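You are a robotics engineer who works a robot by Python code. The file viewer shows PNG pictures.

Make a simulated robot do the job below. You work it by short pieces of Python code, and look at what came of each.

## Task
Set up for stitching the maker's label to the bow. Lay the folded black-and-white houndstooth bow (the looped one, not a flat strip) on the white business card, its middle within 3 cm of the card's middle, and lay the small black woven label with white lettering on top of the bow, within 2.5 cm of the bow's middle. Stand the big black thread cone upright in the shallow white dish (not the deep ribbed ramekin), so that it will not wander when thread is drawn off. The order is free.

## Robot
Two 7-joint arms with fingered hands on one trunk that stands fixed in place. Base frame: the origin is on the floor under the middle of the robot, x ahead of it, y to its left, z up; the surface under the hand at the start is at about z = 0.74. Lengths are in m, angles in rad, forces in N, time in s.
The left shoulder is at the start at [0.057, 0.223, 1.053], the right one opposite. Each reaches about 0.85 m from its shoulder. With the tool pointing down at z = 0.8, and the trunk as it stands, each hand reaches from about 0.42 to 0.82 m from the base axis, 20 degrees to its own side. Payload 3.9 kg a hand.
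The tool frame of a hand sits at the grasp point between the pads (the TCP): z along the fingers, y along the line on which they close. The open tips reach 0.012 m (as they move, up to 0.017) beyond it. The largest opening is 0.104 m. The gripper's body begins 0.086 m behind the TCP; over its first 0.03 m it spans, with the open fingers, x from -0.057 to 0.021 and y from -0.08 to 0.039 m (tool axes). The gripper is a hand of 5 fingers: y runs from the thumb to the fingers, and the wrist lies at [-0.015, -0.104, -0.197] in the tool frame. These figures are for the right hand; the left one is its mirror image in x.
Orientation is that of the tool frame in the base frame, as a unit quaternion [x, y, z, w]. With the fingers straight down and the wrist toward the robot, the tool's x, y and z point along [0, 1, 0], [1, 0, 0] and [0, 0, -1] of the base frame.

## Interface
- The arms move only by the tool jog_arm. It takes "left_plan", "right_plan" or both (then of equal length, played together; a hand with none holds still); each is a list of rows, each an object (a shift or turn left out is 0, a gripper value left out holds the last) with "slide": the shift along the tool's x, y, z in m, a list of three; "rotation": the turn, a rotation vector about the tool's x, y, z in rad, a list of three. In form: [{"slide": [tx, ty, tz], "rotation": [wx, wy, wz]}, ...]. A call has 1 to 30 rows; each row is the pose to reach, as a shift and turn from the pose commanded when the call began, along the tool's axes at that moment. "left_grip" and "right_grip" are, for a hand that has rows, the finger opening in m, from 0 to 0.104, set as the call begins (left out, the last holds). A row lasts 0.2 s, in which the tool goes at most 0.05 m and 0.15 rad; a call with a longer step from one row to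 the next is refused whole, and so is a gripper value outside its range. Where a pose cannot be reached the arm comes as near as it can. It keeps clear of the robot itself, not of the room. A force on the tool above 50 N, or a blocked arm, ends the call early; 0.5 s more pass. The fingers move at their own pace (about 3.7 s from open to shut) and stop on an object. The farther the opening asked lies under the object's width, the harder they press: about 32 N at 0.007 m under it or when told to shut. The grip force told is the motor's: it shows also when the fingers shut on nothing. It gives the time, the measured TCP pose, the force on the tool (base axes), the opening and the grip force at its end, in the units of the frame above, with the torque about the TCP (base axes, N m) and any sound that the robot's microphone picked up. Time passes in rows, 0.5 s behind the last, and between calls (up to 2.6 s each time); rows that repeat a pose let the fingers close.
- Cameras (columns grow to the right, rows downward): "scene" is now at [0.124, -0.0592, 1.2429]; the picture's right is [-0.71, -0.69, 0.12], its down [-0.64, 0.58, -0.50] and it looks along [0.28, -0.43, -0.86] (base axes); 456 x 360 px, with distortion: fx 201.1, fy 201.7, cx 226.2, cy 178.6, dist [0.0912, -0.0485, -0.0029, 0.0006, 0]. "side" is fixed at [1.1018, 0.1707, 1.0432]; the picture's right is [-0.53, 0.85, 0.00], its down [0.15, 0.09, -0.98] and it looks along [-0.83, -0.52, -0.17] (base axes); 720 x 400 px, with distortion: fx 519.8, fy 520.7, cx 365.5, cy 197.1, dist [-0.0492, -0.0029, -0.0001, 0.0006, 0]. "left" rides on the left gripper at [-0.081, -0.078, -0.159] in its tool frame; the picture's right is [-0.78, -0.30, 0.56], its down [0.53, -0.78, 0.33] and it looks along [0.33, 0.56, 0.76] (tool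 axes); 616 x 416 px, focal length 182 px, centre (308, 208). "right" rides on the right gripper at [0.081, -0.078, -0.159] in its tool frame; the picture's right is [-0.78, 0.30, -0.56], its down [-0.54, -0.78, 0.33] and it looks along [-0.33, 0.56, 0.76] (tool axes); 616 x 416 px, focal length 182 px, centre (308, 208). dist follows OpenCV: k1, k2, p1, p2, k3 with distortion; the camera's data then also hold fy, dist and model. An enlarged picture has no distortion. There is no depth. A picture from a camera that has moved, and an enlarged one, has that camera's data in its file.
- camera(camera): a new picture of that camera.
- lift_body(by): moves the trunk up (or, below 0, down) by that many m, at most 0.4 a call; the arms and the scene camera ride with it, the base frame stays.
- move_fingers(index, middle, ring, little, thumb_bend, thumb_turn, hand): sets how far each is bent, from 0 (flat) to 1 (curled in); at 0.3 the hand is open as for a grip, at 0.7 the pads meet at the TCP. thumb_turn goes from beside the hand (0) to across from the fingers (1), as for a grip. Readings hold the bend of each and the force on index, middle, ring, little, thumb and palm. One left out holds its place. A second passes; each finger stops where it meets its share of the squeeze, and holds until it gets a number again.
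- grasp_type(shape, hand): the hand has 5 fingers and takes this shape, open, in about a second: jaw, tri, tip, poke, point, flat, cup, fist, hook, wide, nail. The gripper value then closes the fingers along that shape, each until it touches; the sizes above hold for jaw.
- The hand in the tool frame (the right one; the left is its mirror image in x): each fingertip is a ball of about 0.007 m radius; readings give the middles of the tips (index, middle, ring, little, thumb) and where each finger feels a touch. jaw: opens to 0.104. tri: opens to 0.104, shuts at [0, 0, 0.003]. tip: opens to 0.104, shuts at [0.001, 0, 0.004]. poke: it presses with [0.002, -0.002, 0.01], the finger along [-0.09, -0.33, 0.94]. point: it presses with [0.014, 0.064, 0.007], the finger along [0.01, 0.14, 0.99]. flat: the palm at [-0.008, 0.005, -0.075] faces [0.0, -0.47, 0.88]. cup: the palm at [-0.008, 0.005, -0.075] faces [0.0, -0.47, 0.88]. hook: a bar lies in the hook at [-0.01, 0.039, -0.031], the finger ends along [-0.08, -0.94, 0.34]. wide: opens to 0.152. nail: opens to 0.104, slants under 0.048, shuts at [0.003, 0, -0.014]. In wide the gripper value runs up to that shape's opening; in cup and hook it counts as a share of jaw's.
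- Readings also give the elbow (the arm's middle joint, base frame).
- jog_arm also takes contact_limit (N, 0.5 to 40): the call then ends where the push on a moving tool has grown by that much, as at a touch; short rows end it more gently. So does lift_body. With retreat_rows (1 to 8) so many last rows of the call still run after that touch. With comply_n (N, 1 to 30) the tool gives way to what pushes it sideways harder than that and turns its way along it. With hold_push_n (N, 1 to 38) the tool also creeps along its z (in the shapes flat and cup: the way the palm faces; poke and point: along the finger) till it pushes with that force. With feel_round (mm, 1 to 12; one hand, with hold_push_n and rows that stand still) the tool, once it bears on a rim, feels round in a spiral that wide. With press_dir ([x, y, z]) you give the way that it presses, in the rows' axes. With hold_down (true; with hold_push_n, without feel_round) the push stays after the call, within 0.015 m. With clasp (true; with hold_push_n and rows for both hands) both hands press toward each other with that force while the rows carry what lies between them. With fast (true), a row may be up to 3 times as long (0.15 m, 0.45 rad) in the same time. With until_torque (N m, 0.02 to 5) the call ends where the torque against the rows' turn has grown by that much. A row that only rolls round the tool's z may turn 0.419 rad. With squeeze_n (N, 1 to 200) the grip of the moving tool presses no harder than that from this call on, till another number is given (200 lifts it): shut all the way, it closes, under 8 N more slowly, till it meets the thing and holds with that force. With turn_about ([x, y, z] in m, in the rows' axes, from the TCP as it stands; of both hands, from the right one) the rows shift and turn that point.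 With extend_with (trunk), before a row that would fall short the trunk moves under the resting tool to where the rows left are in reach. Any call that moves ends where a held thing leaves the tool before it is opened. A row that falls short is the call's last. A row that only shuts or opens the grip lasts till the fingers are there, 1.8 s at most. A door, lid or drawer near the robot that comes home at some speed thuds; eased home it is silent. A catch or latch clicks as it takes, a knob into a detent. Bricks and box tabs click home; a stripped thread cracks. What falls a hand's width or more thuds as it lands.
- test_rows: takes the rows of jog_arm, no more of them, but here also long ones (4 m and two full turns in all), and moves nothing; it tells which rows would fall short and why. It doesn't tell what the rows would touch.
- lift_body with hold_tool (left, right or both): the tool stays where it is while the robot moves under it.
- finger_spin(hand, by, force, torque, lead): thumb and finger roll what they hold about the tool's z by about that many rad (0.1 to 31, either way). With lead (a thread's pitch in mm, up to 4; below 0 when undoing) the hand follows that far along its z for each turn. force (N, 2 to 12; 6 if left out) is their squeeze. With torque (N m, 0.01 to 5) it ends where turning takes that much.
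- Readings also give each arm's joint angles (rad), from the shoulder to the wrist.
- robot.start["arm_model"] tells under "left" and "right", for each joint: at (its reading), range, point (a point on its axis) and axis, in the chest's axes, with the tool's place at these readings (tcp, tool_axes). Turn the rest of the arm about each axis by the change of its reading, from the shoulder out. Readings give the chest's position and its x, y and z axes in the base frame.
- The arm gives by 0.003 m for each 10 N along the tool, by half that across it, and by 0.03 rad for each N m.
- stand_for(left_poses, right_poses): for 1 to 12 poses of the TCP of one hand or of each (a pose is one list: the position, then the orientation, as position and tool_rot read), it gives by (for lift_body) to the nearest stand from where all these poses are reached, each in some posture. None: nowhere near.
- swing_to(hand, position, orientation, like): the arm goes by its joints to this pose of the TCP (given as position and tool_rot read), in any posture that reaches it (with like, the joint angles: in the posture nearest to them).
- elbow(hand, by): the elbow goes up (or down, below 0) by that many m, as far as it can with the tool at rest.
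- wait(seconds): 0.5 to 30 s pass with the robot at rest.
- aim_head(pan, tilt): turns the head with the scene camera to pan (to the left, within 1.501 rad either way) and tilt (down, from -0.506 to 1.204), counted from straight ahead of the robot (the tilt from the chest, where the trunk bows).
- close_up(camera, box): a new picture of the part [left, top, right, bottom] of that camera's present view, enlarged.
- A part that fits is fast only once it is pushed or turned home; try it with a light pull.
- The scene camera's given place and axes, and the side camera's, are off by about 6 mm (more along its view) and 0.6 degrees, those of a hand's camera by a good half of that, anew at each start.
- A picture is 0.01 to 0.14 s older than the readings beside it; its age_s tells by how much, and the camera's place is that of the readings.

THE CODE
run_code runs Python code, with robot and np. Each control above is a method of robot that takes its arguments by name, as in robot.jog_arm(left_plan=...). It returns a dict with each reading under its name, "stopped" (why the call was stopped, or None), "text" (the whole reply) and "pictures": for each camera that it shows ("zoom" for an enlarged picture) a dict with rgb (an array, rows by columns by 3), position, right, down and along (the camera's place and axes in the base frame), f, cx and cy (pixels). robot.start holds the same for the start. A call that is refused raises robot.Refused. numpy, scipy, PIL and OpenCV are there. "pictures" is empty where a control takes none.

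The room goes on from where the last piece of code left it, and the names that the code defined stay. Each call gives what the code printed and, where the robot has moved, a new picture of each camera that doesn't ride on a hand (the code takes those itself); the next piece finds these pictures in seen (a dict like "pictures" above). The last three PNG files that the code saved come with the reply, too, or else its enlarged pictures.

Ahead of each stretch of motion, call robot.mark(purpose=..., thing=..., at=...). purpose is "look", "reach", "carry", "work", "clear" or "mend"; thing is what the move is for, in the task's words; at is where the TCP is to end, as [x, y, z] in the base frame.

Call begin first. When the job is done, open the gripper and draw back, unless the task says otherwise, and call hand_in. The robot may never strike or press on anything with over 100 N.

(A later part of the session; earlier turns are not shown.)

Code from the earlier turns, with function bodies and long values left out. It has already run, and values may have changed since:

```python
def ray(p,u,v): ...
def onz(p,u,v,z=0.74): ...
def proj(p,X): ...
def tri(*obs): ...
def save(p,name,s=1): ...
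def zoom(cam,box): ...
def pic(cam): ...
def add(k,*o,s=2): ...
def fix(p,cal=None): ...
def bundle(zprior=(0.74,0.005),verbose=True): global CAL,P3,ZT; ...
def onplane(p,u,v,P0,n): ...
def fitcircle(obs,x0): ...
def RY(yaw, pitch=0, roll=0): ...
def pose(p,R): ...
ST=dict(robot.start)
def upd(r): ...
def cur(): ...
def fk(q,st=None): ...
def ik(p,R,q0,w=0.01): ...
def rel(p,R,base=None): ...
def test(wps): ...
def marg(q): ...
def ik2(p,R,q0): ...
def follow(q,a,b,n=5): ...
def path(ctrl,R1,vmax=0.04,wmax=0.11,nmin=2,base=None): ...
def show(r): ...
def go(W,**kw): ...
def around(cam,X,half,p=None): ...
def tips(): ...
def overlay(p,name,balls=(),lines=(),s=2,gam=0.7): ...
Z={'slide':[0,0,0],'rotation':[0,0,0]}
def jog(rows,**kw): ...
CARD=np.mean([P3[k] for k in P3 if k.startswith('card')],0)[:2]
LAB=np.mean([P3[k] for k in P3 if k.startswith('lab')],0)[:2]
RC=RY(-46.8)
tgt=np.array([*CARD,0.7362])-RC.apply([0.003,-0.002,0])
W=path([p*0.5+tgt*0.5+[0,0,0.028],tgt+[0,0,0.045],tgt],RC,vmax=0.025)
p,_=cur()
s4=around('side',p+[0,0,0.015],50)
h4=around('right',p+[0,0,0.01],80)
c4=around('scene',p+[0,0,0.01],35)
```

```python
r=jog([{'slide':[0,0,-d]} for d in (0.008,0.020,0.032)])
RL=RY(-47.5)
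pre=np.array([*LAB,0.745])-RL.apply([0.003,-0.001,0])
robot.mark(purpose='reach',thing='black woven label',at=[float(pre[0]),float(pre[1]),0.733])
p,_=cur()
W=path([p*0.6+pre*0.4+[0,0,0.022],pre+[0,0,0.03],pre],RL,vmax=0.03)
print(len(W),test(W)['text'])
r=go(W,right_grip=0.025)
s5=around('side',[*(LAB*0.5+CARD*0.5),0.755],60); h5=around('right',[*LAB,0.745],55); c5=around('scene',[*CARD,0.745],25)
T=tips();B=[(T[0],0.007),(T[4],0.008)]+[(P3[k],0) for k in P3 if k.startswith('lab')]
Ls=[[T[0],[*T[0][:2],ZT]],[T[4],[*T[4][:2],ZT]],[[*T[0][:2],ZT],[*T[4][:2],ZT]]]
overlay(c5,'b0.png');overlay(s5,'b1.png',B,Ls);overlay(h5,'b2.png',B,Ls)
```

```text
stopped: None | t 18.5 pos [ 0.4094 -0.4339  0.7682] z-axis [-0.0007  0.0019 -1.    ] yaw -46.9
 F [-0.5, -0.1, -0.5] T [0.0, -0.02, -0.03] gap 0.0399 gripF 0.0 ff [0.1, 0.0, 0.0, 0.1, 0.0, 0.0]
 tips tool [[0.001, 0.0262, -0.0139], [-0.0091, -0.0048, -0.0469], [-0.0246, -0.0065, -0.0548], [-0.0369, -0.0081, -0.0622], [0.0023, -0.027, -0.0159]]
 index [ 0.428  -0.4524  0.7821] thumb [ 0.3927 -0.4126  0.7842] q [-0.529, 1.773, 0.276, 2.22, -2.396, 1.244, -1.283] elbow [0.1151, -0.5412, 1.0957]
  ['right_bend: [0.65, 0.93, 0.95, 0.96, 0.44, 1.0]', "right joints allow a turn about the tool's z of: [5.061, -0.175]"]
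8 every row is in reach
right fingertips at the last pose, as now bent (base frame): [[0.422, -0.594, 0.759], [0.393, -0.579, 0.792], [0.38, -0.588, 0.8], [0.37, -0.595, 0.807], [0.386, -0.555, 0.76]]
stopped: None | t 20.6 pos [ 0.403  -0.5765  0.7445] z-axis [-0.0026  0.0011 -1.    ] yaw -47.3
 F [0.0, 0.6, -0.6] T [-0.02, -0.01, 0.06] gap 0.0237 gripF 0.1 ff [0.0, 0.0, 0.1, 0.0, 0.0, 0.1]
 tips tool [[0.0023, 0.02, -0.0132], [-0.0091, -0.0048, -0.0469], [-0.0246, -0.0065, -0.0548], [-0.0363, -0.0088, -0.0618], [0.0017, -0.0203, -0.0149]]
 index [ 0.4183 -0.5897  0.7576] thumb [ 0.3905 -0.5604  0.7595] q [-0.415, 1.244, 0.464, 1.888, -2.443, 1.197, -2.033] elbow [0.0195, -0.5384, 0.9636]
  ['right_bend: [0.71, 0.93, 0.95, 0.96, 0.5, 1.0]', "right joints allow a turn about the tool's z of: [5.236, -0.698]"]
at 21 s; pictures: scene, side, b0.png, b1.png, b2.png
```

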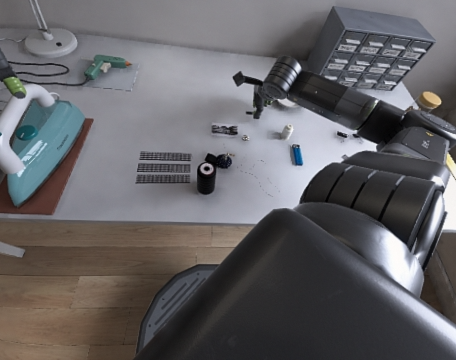

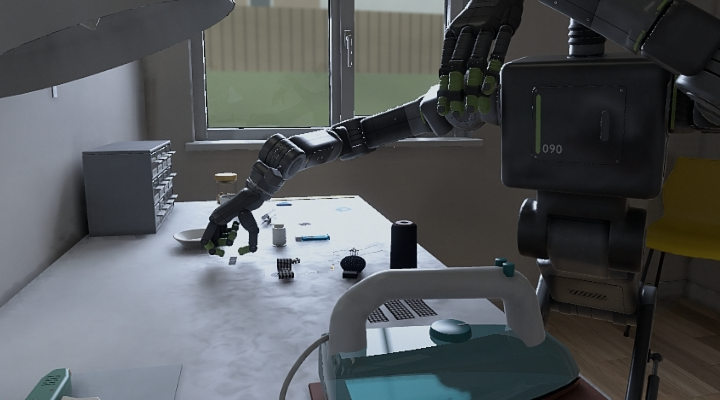

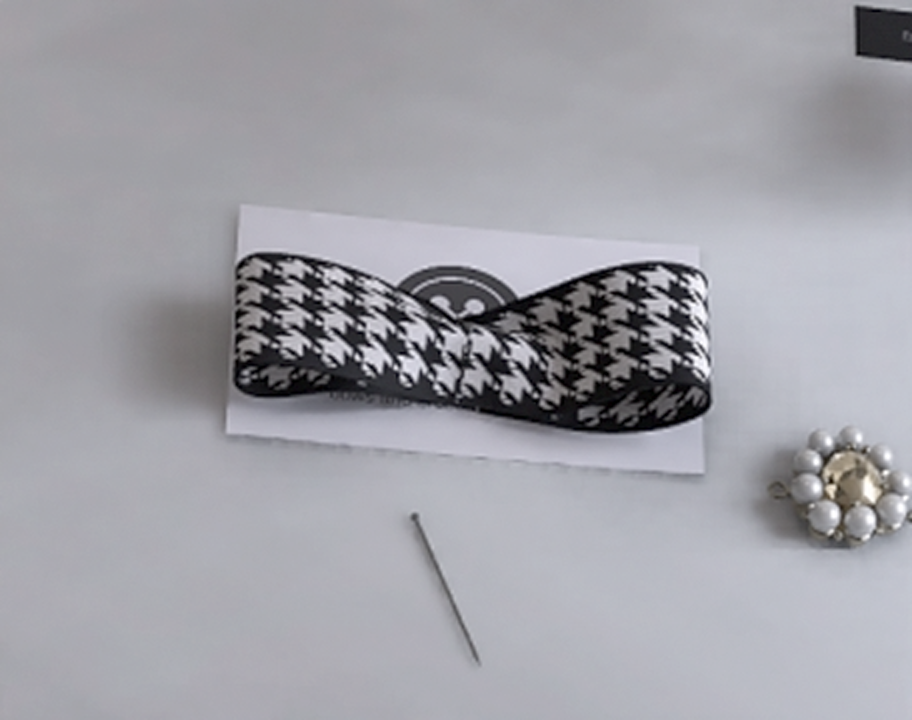

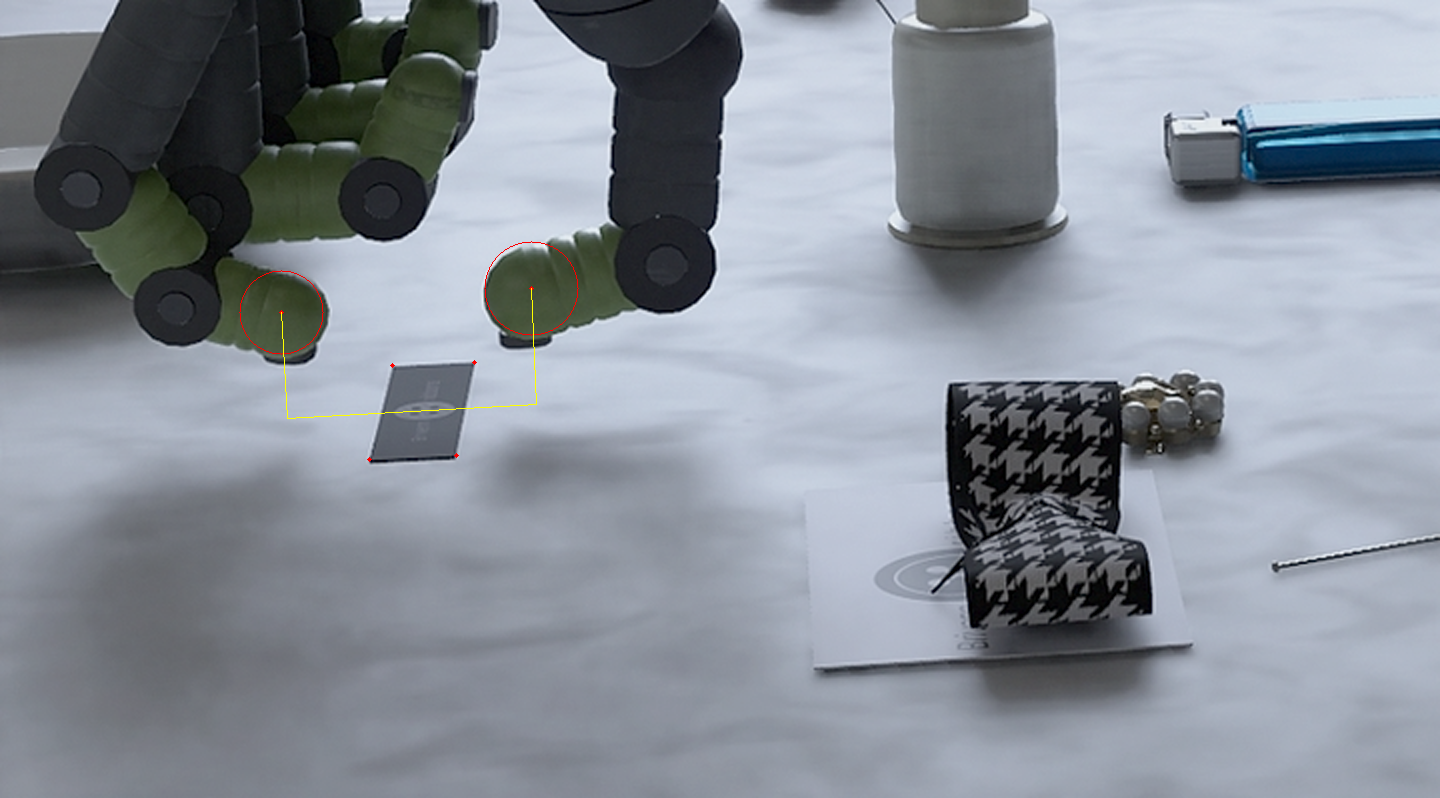

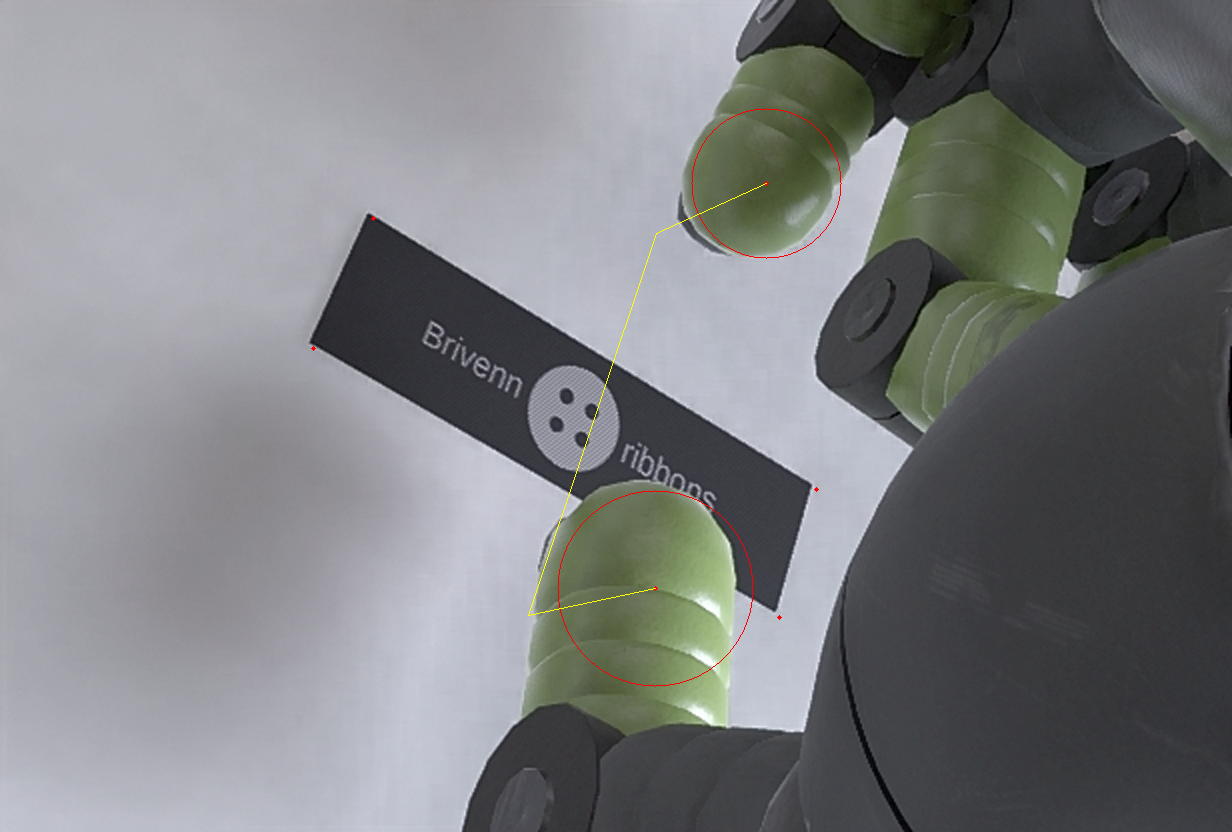

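```python
hp=pic('right');print(proj(fix(hp),[*CARD,0.75]), proj(fix(pic('left')),[*CARD,0.75]))
s6=around('side',[*CARD,0.75],25); h6=around('right',[*CARD,0.75],90); 
overlay(hp,'b0.png');overlay(s6,'b1.png');overlay(h6,'b2.png')
```

```text
[ 93.8233 324.0228] [675.3289 211.1092]
at 21 s; pictures: b0.png, b1.png, b2.png
```

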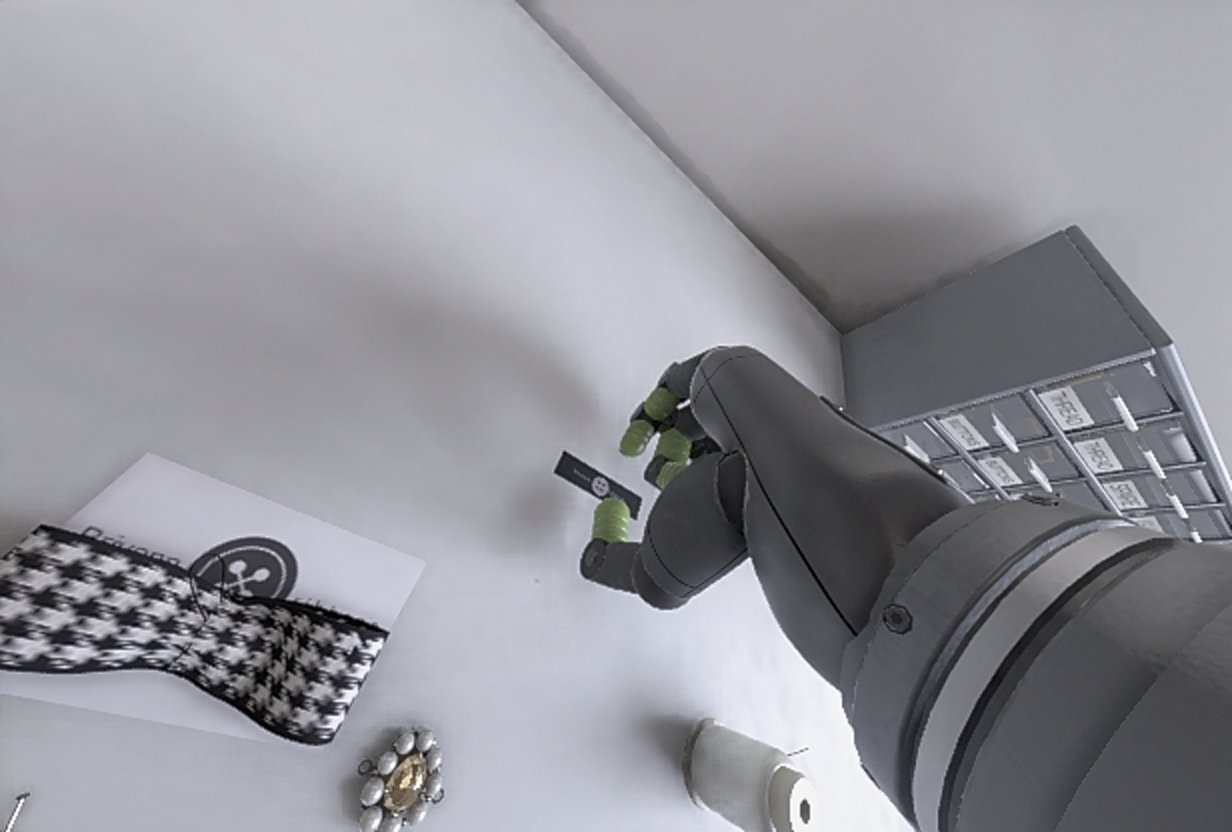

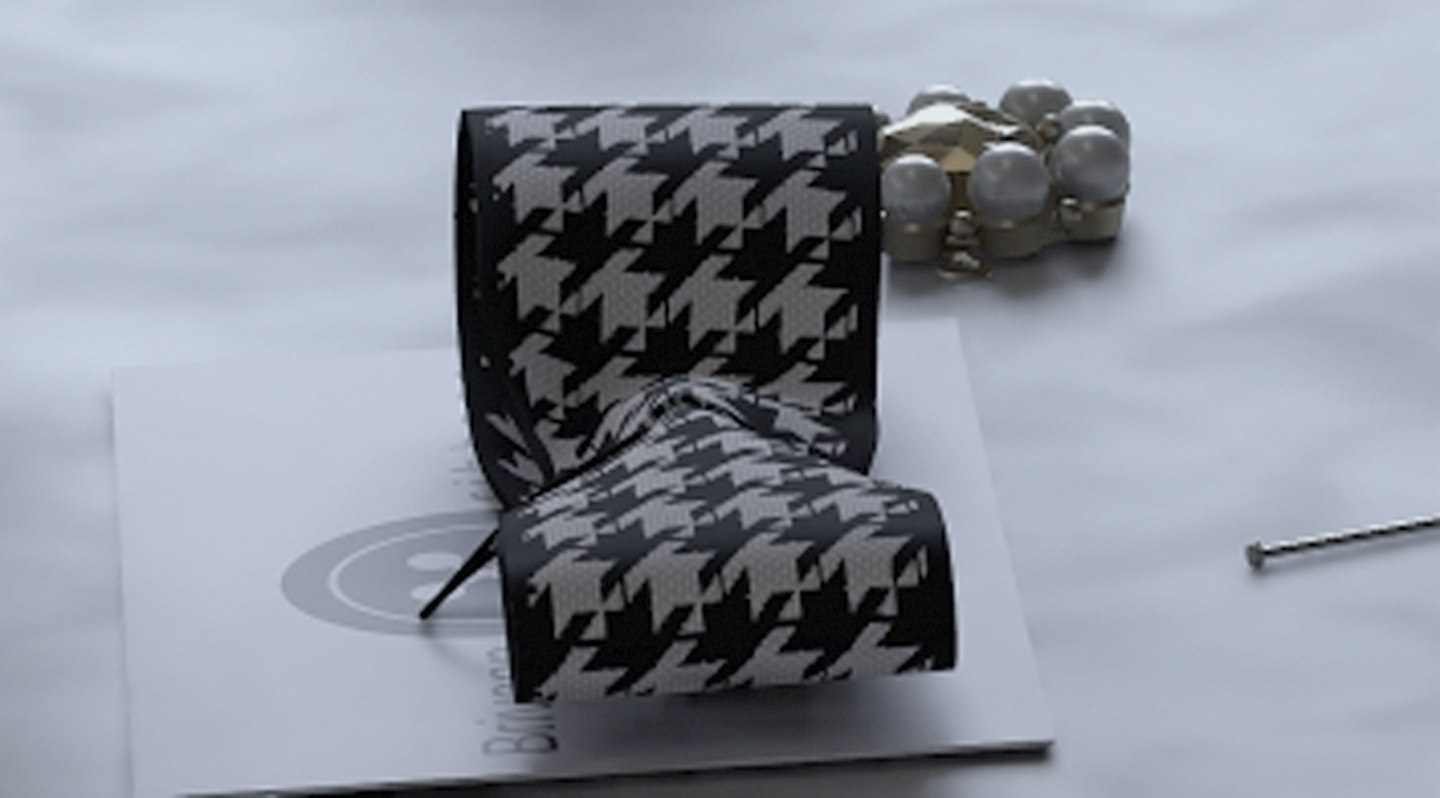

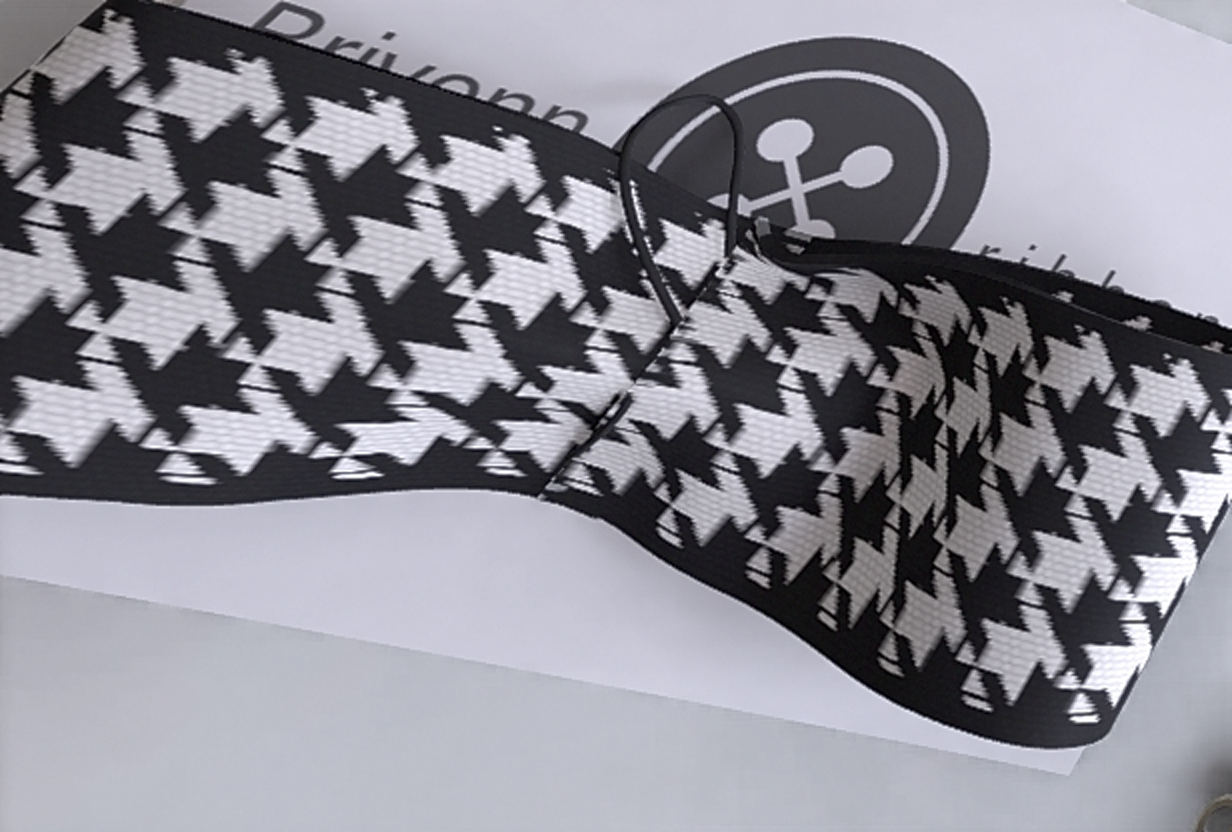

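```python
r=jog([{'slide':[0,0,0.005],'rotation':[-0.009,0,0]},{'slide':[0,0.0005,0.0095],'rotation':[-0.018,0,0]}])
r=jog([Z]*6,hold_push_n=3)
s3=around('side',[*LAB,0.75],35)
if ST['right_force'][2]>1.5:
    r=jog([Z]*3,hold_push_n=3,squeeze_n=5,right_grip=0.0)
s4=around('side',[*LAB,0.75],35); h4=around('right',[*LAB,0.745],50)
overlay(s3,'b0.png');overlay(s4,'b1.png');overlay(h4,'b2.png')
```

```text
stopped: None | t 21.4 pos [ 0.4019 -0.5757  0.7345] z-axis [ 0.0114 -0.0127 -0.9999] yaw -47.4
 F [-0.5, 0.1, 0.5] T [0.01, -0.01, 0.04] gap 0.0237 gripF 0.0 ff [0.0, 0.1, 0.0, 0.0, 0.1, 0.0]
 tips tool [[0.0023, 0.02, -0.0132], [-0.0091, -0.0048, -0.0469], [-0.0246, -0.0065, -0.0548], [-0.0363, -0.0088, -0.0618], [0.0017, -0.0203, -0.0149]]
 index [ 0.417  -0.5887  0.748 ] thumb [ 0.3893 -0.5594  0.7491] q [-0.414, 1.236, 0.431, 1.887, -2.487, 1.169, -2.005] elbow [0.0178, -0.5324, 0.9604]
  ['right_bend: [0.71, 0.93, 0.95, 0.96, 0.5, 1.0]', "right joints allow a turn about the tool's z of: [5.236, -0.698]"]
stopped: None | t 22.9 pos [ 0.4024 -0.5771  0.7319] z-axis [ 0.0103 -0.0153 -0.9998] yaw -47.3
 F [-1.0, 0.2, 1.9] T [0.0, 0.0, 0.01] gap 0.0256 gripF 0.0 ff [1.2, 0.1, 0.1, 0.1, 1.5, 0.1]
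 tips tool [[0.0018, 0.02, -0.0149], [-0.0091, -0.0048, -0.0469], [-0.0246, -0.0065, -0.0548], [-0.0363, -0.0088, -0.0618], [0.0018, -0.0209, -0.0153]]
 index [ 0.4171 -0.5903  0.7472] thumb [ 0.3894 -0.5603  0.7468] q [-0.41, 1.237, 0.421, 1.883, -2.489, 1.161, -2.002] elbow [0.0173, -0.5335, 0.9568]
  ['right_mean force: [-0.38, -0.18, 2.17]', 'right_bend: [0.71, 0.93, 0.95, 0.96, 0.5, 1.0]', 'right_touch: [[0.0057, 0.0151, -0.0069], -, -, -, [0.0011, -0.0218, -0.0075]]', "right joints allow a turn about the tool's z of: [5.236, -0.698]"]
stopped: None | t 25.6 pos [ 0.4025 -0.5772  0.7324] z-axis [ 0.0114 -0.0127 -0.9999] yaw -47.3
 F [0.7, -0.6, 2.5] T [0.02, -0.01, 0.0] gap 0.0 gripF 5.2 ff [1.0, 0.1, 0.1, 0.0, 1.0, 0.0]
 tips tool [[0.0053, 0.0037, -0.0146], [-0.0096, -0.0041, -0.055], [-0.0248, -0.0069, -0.0623], [-0.0359, -0.008, -0.068], [0.003, -0.0088, -0.0145]]
 index [ 0.4087 -0.5761  0.7471] thumb [ 0.3986 -0.5685  0.7467] q [-0.41, 1.237, 0.422, 1.883, -2.489, 1.162, -2.002] elbow [0.0173, -0.5335, 0.9568]
  ['right_mean force: [-0.4, -0.48, 3.08]', 'right_bend: [0.76, 0.98, 1.0, 1.0, 0.5, 1.0]', 'right_touch: [[0.0079, 0.0066, -0.0074], -, -, -, [0.0006, -0.0071, -0.0066]]', "right joints allow a turn about the tool's z of: [5.236, -0.698]"]
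at 26 s; pictures: scene, side, b0.png, b1.png, b2.png
```

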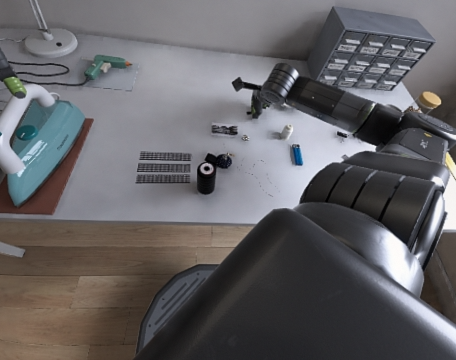

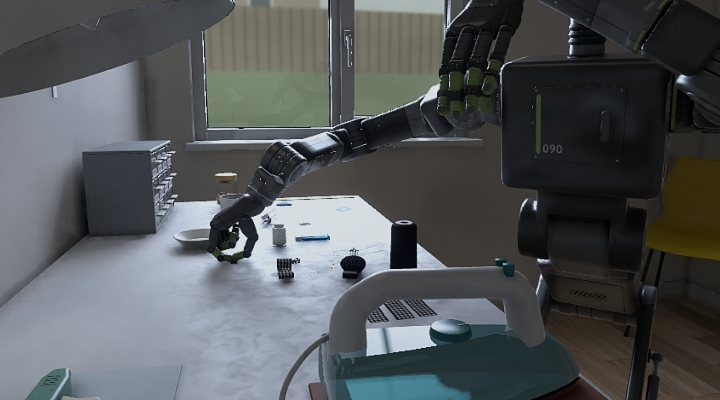

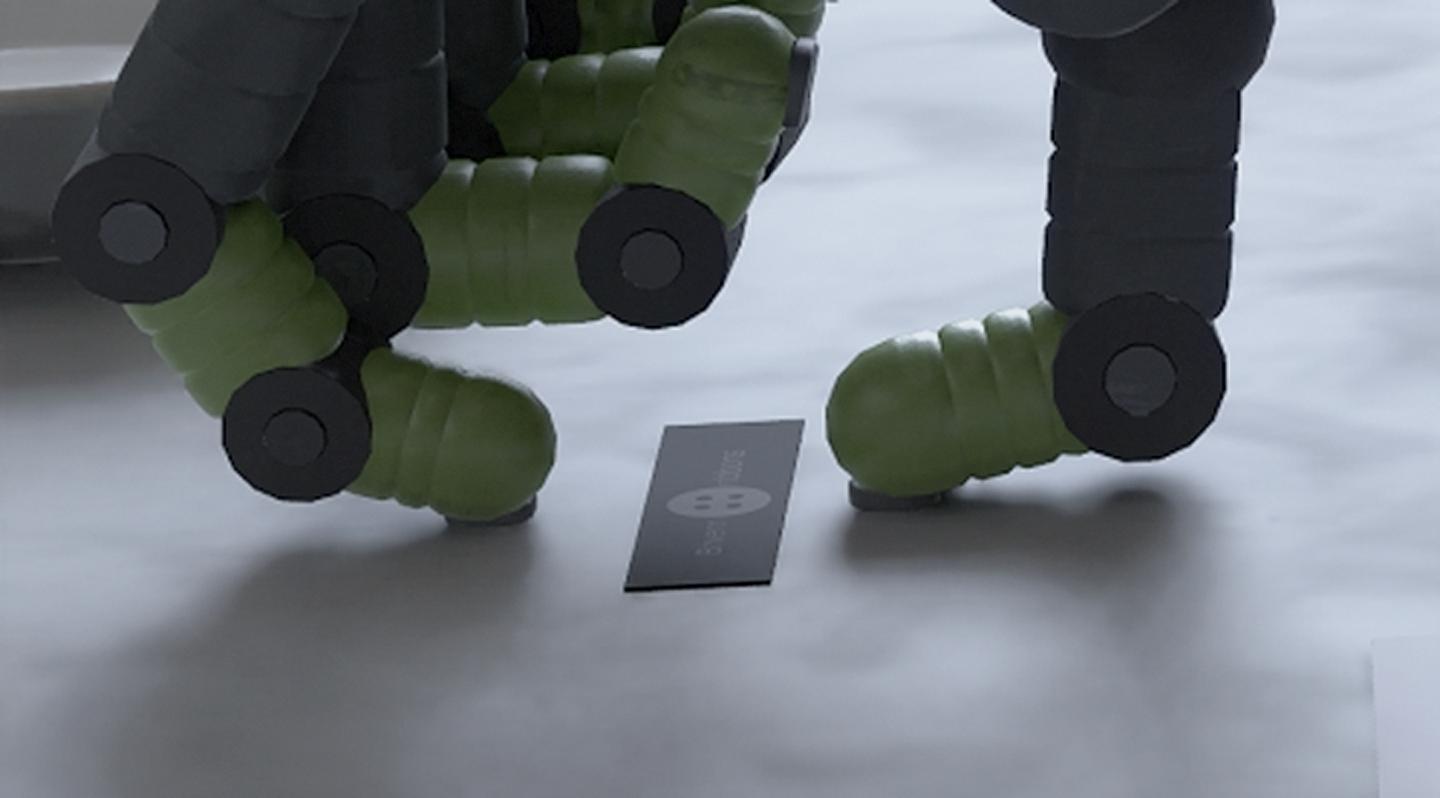

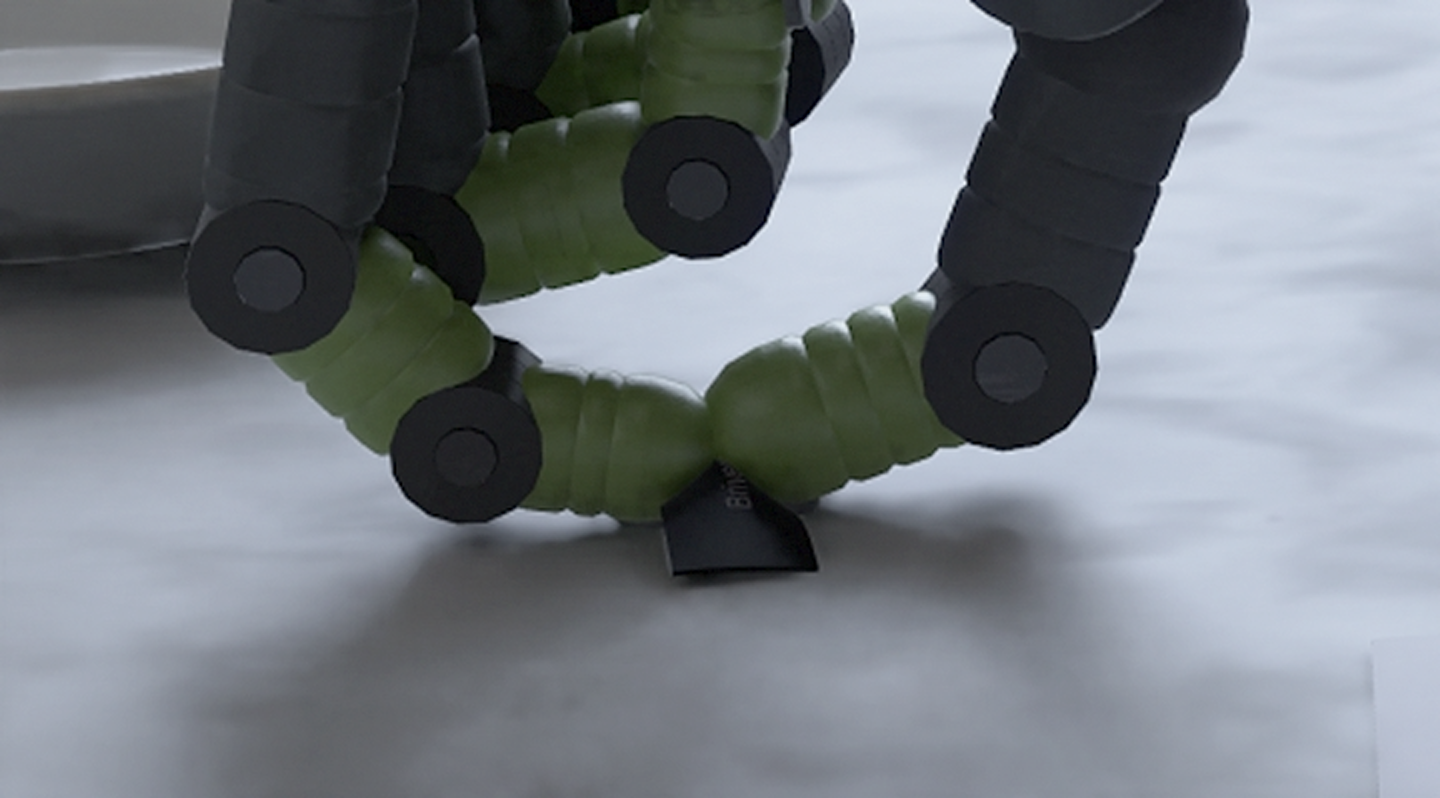

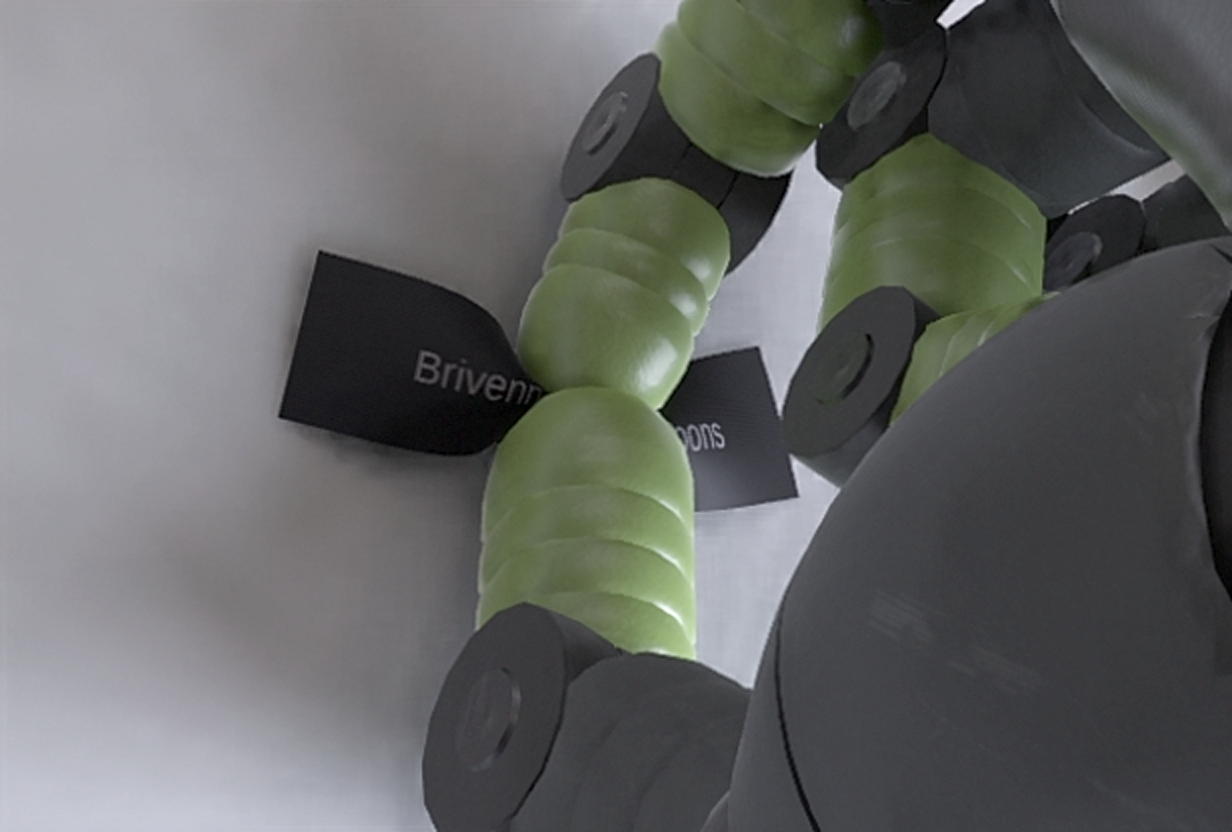

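```python
def T2(*o): return tri(*[(fix(p),u/2,v/2) for p,u,v in o])
ex,ey=RC.apply([1,0,0]),RC.apply([0,1,0])
cc=np.array([onz(fix(c5),u/2,v/2,ZT+0.0008) for u,v in [(241,205),(699,246),(704,472),(226,433)]]);CARD2=cc.mean(0);print('card now',CARD2,CARD2[:2]-CARD,np.degrees(np.arctan2(*(cc[0]-cc[3]+cc[1]-cc[2])[[1,0]])))
def loc(X): d=X-CARD2; return np.round([d@ex,d@ey,X[2]-ZT],4)
for nm,o in dict(wnear=[(c5,459,398),(h6,540,497)],ridge=[(c5,468,338),(h6,640,378),(s6,685,400)],loop=[(h6,690,95),(s6,422,617)],Lfar=[(c5,243,259),(h6,110,5),(s6,502,520)],Rnear=[(c5,700,388),(h6,1100,742),(s6,878,107)]).items():
    X,e=T2(*o);print(nm,X,loc(X),np.round(e,4))
robot.mark(purpose='carry',thing='black woven label',at=[float(CARD[0]),float(CARD[1]),0.75])
r=jog([{'slide':[0,0,-0.008*i]} for i in range(1,5)])
p,_=cur()
s4=around('side',p+[0,0,0.012],35); h4=around('right',p+[0,0,0.01],50); c4=around('scene',p+[0,0,0.01],22)
overlay(c4,'b0.png');overlay(s4,'b1.png');overlay(h4,'b2.png')
```

```text
card now [ 0.4155 -0.4389  0.7401] [ 0.0061 -0.0083] -46.29965512860156
wnear [ 0.4054 -0.425   0.7426] [ 0.0022 -0.0171  0.0033] [0.0006 0.0006]
ridge [ 0.4108 -0.4321  0.7493] [ 0.0012 -0.0082  0.01  ] [0.0008 0.0005 0.0005]
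loop [ 0.4319 -0.4361  0.7407] [0.0138 0.0092 0.0015] [0.0001 0.0001]
Lfar [ 0.4477 -0.4136  0.7536] [0.0408 0.0035 0.0143] [0.0025 0.0007 0.0022]
Rnear [ 0.3716 -0.4506  0.7557] [-0.04   -0.0216  0.0164] [0.0006 0.0011 0.001 ]
stopped: None | t 27.0 pos [ 0.4022 -0.5773  0.7634] z-axis [ 0.0096 -0.0134 -0.9999] yaw -47.3
 F [-0.1, 0.2, 0.2] T [0.02, -0.02, 0.03] gap 0.0 gripF 4.6 ff [0.1, 0.0, 0.1, 0.0, 0.0, 0.0]
 tips tool [[0.0056, 0.004, -0.0122], [-0.0098, -0.0034, -0.0571], [-0.0247, -0.0046, -0.0632], [-0.0369, -0.0065, -0.069], [0.003, -0.0088, -0.0145]]
 index [ 0.4089 -0.5763  0.7757] thumb [ 0.3983 -0.5686  0.7777] q [-0.433, 1.237, 0.536, 1.92, -2.436, 1.243, -2.054] elbow [0.013, -0.5367, 0.9624]
  ['right_bend: [0.76, 0.99, 1.0, 1.0, 0.5, 1.0]', "right joints allow a turn about the tool's z of: [5.411, -0.698]"]
at 27 s; pictures: scene, side, b0.png, b1.png, b2.png
```

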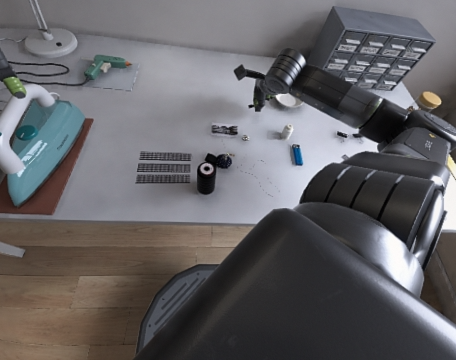

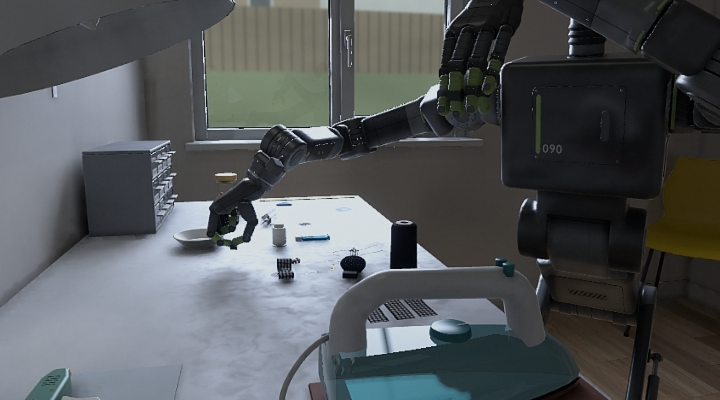

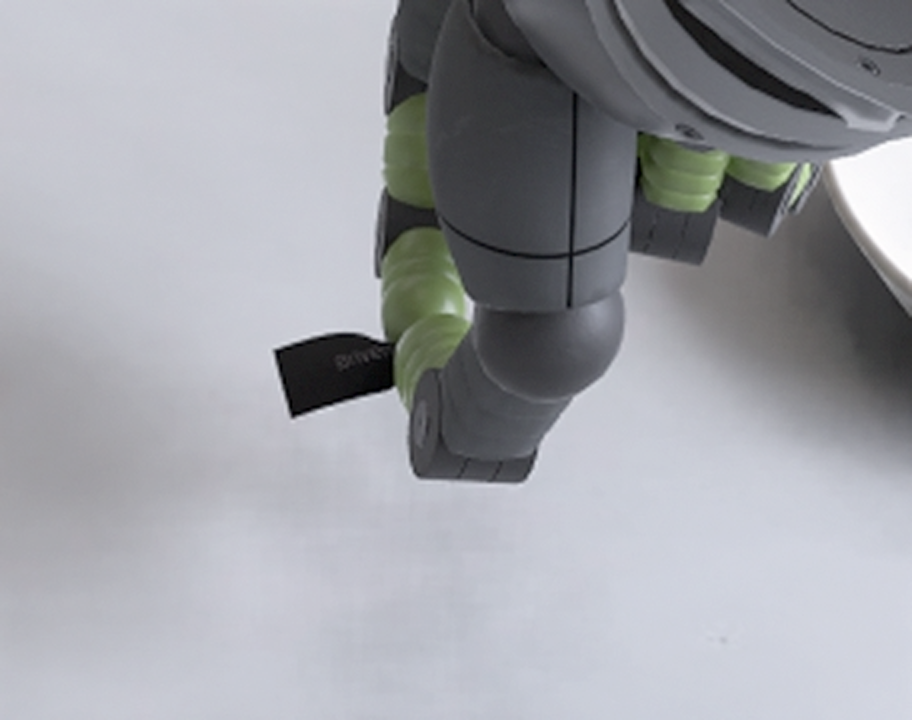

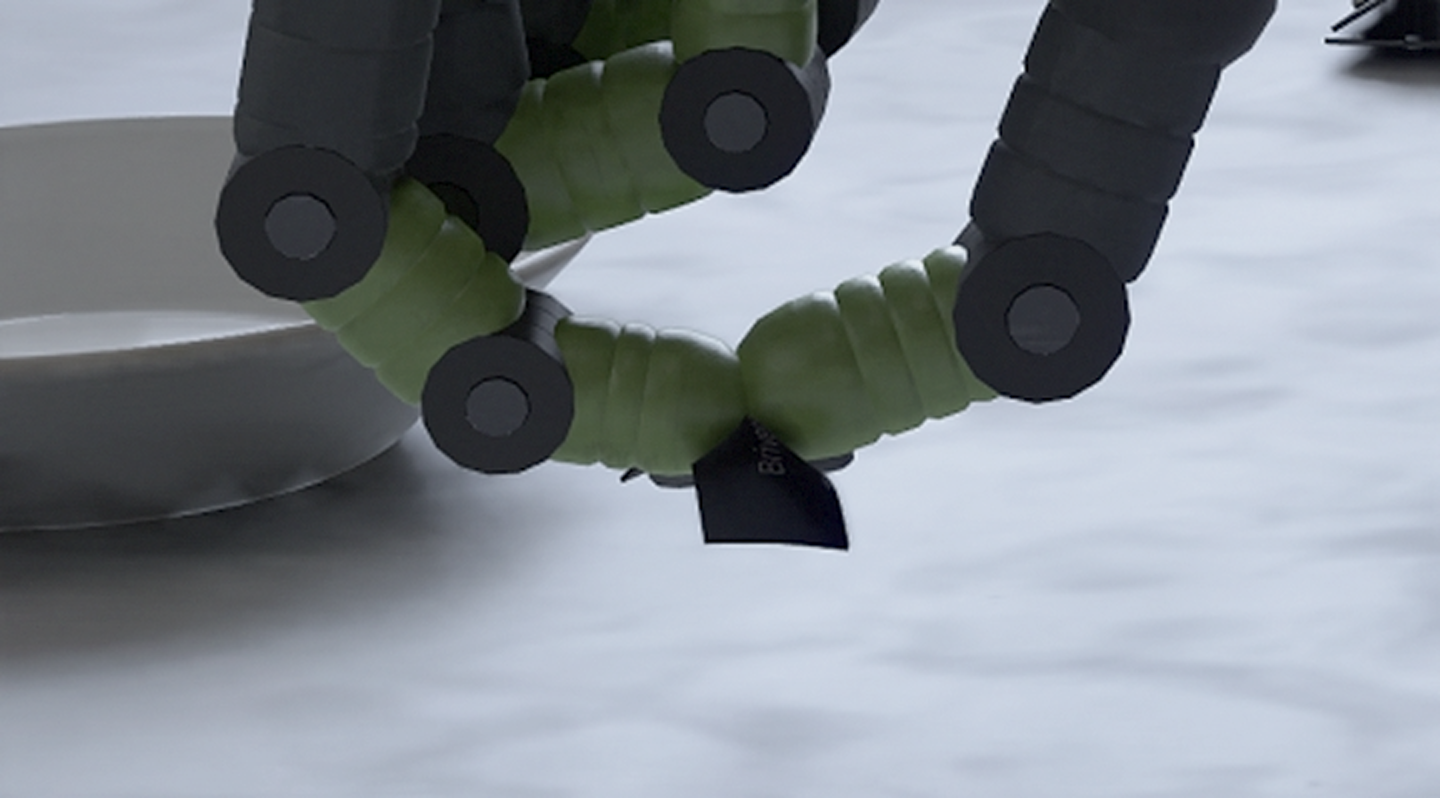

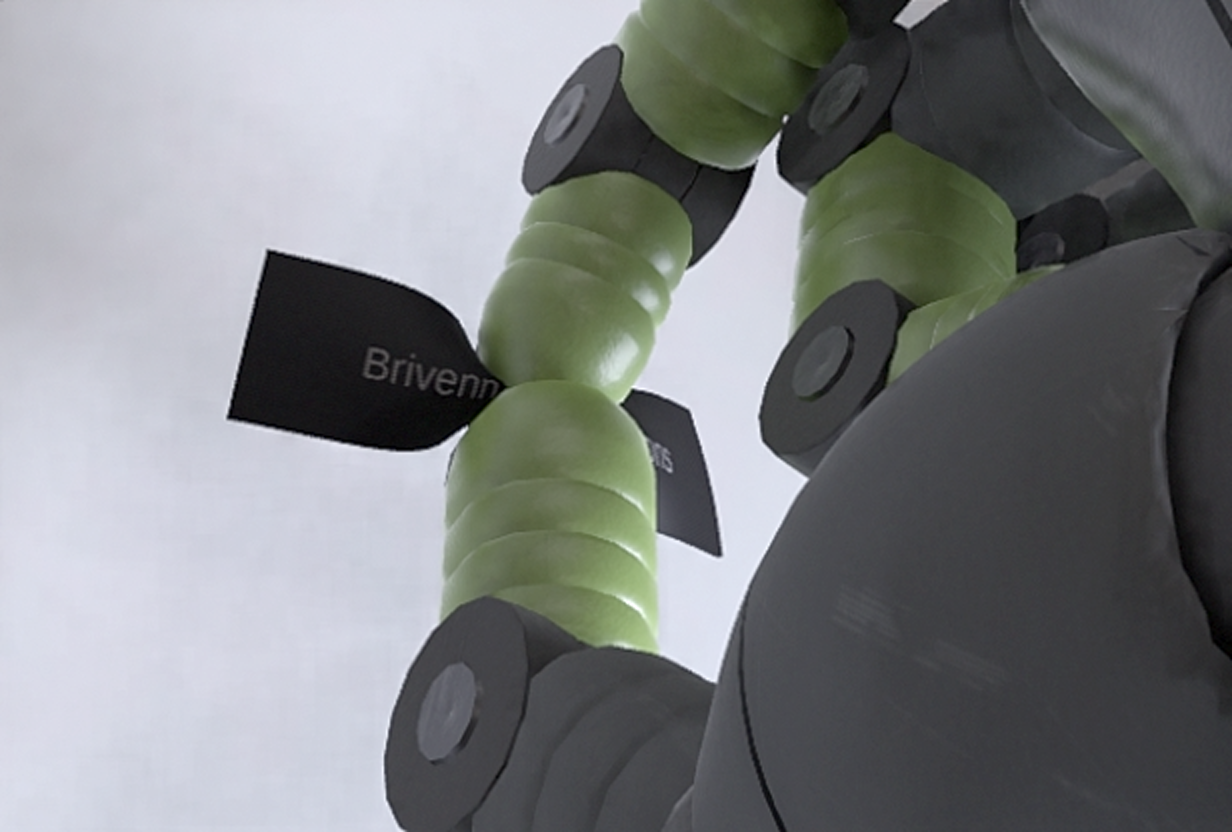

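```python
p,R=cur()
E={}
for nm,o in dict(pf=[(h4,268,250),(s4,705,542),(c4,275,349)],pn=[(h4,228,417),(s4,848,549),(c4,293,417)],mf=[(h4,690,410),(s4,621,482)]).items():
    X,e=T2(*o);E[nm]=R.inv().apply(X-p);print(nm,E[nm],np.round(e,4))
RP=RY(-56,0.7)
BM=CARD2+ex*0.001+ey*(-0.0083)
tgt=BM+ex*0.003-RP.apply([0.0042,-0.0025,-0.007]); tgt[2]=0.7515
W=path([p*0.6+tgt*0.4+[0,0,0.02],tgt+[0,0,0.03],tgt],RP,vmax=0.025)
t=test(W)['text'];print(len(W),t)
robot.mark(purpose='carry',thing='black woven label',at=[float(tgt[0]),float(tgt[1]),0.745])
if t.startswith('every'): r=go(W)
s4=around('side',BM+[0,0,0.018],35); h4=around('right',BM+[0,0,0.015],65); c4=around('scene',BM+[0,0,0.01],22)
overlay(c4,'b0.png');overlay(s4,'b1.png');overlay(h4,'b2.png')
```

```text
pf [ 0.0304 -0.0004 -0.0063] [0.0011 0.0004 0.0009]
pn [ 0.0273 -0.0132 -0.0043] [0.001  0.0003 0.0008]
mf [-0.0134  0.0105 -0.0002] [0.0005 0.0005]
10 every row is in reach
right fingertips at the last pose, as now bent (base frame): [[0.418, -0.434, 0.765], [0.402, -0.435, 0.809], [0.387, -0.442, 0.816], [0.377, -0.448, 0.821], [0.409, -0.424, 0.767]]
stopped: None | t 29.4 pos [ 0.4115 -0.4328  0.7518] z-axis [ 0.0079 -0.0122 -0.9999] yaw -55.9
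 F [0.4, -0.1, 0.4] T [-0.02, 0.02, 0.0] gap 0.0 gripF 5.4 ff [0.0, 0.0, 0.1, 0.1, 0.0, 0.0]
 tips tool [[0.0056, 0.004, -0.0122], [-0.0098, -0.0034, -0.0571], [-0.0247, -0.0046, -0.0632], [-0.0369, -0.0065, -0.069], [0.003, -0.0088, -0.0145]]
 index [ 0.4183 -0.4328  0.7641] thumb [ 0.4089 -0.4237  0.7662] q [-0.67, 1.944, 0.3, 2.189, -2.367, 1.255, -0.988] elbow [0.1639, -0.5257, 1.1218]
  ['right_bend: [0.76, 0.99, 1.0, 1.0, 0.5, 1.0]', "right joints allow a turn about the tool's z of: [4.887, -2.967]"]
at 29 s; pictures: scene, side, b0.png, b1.png, b2.png
```

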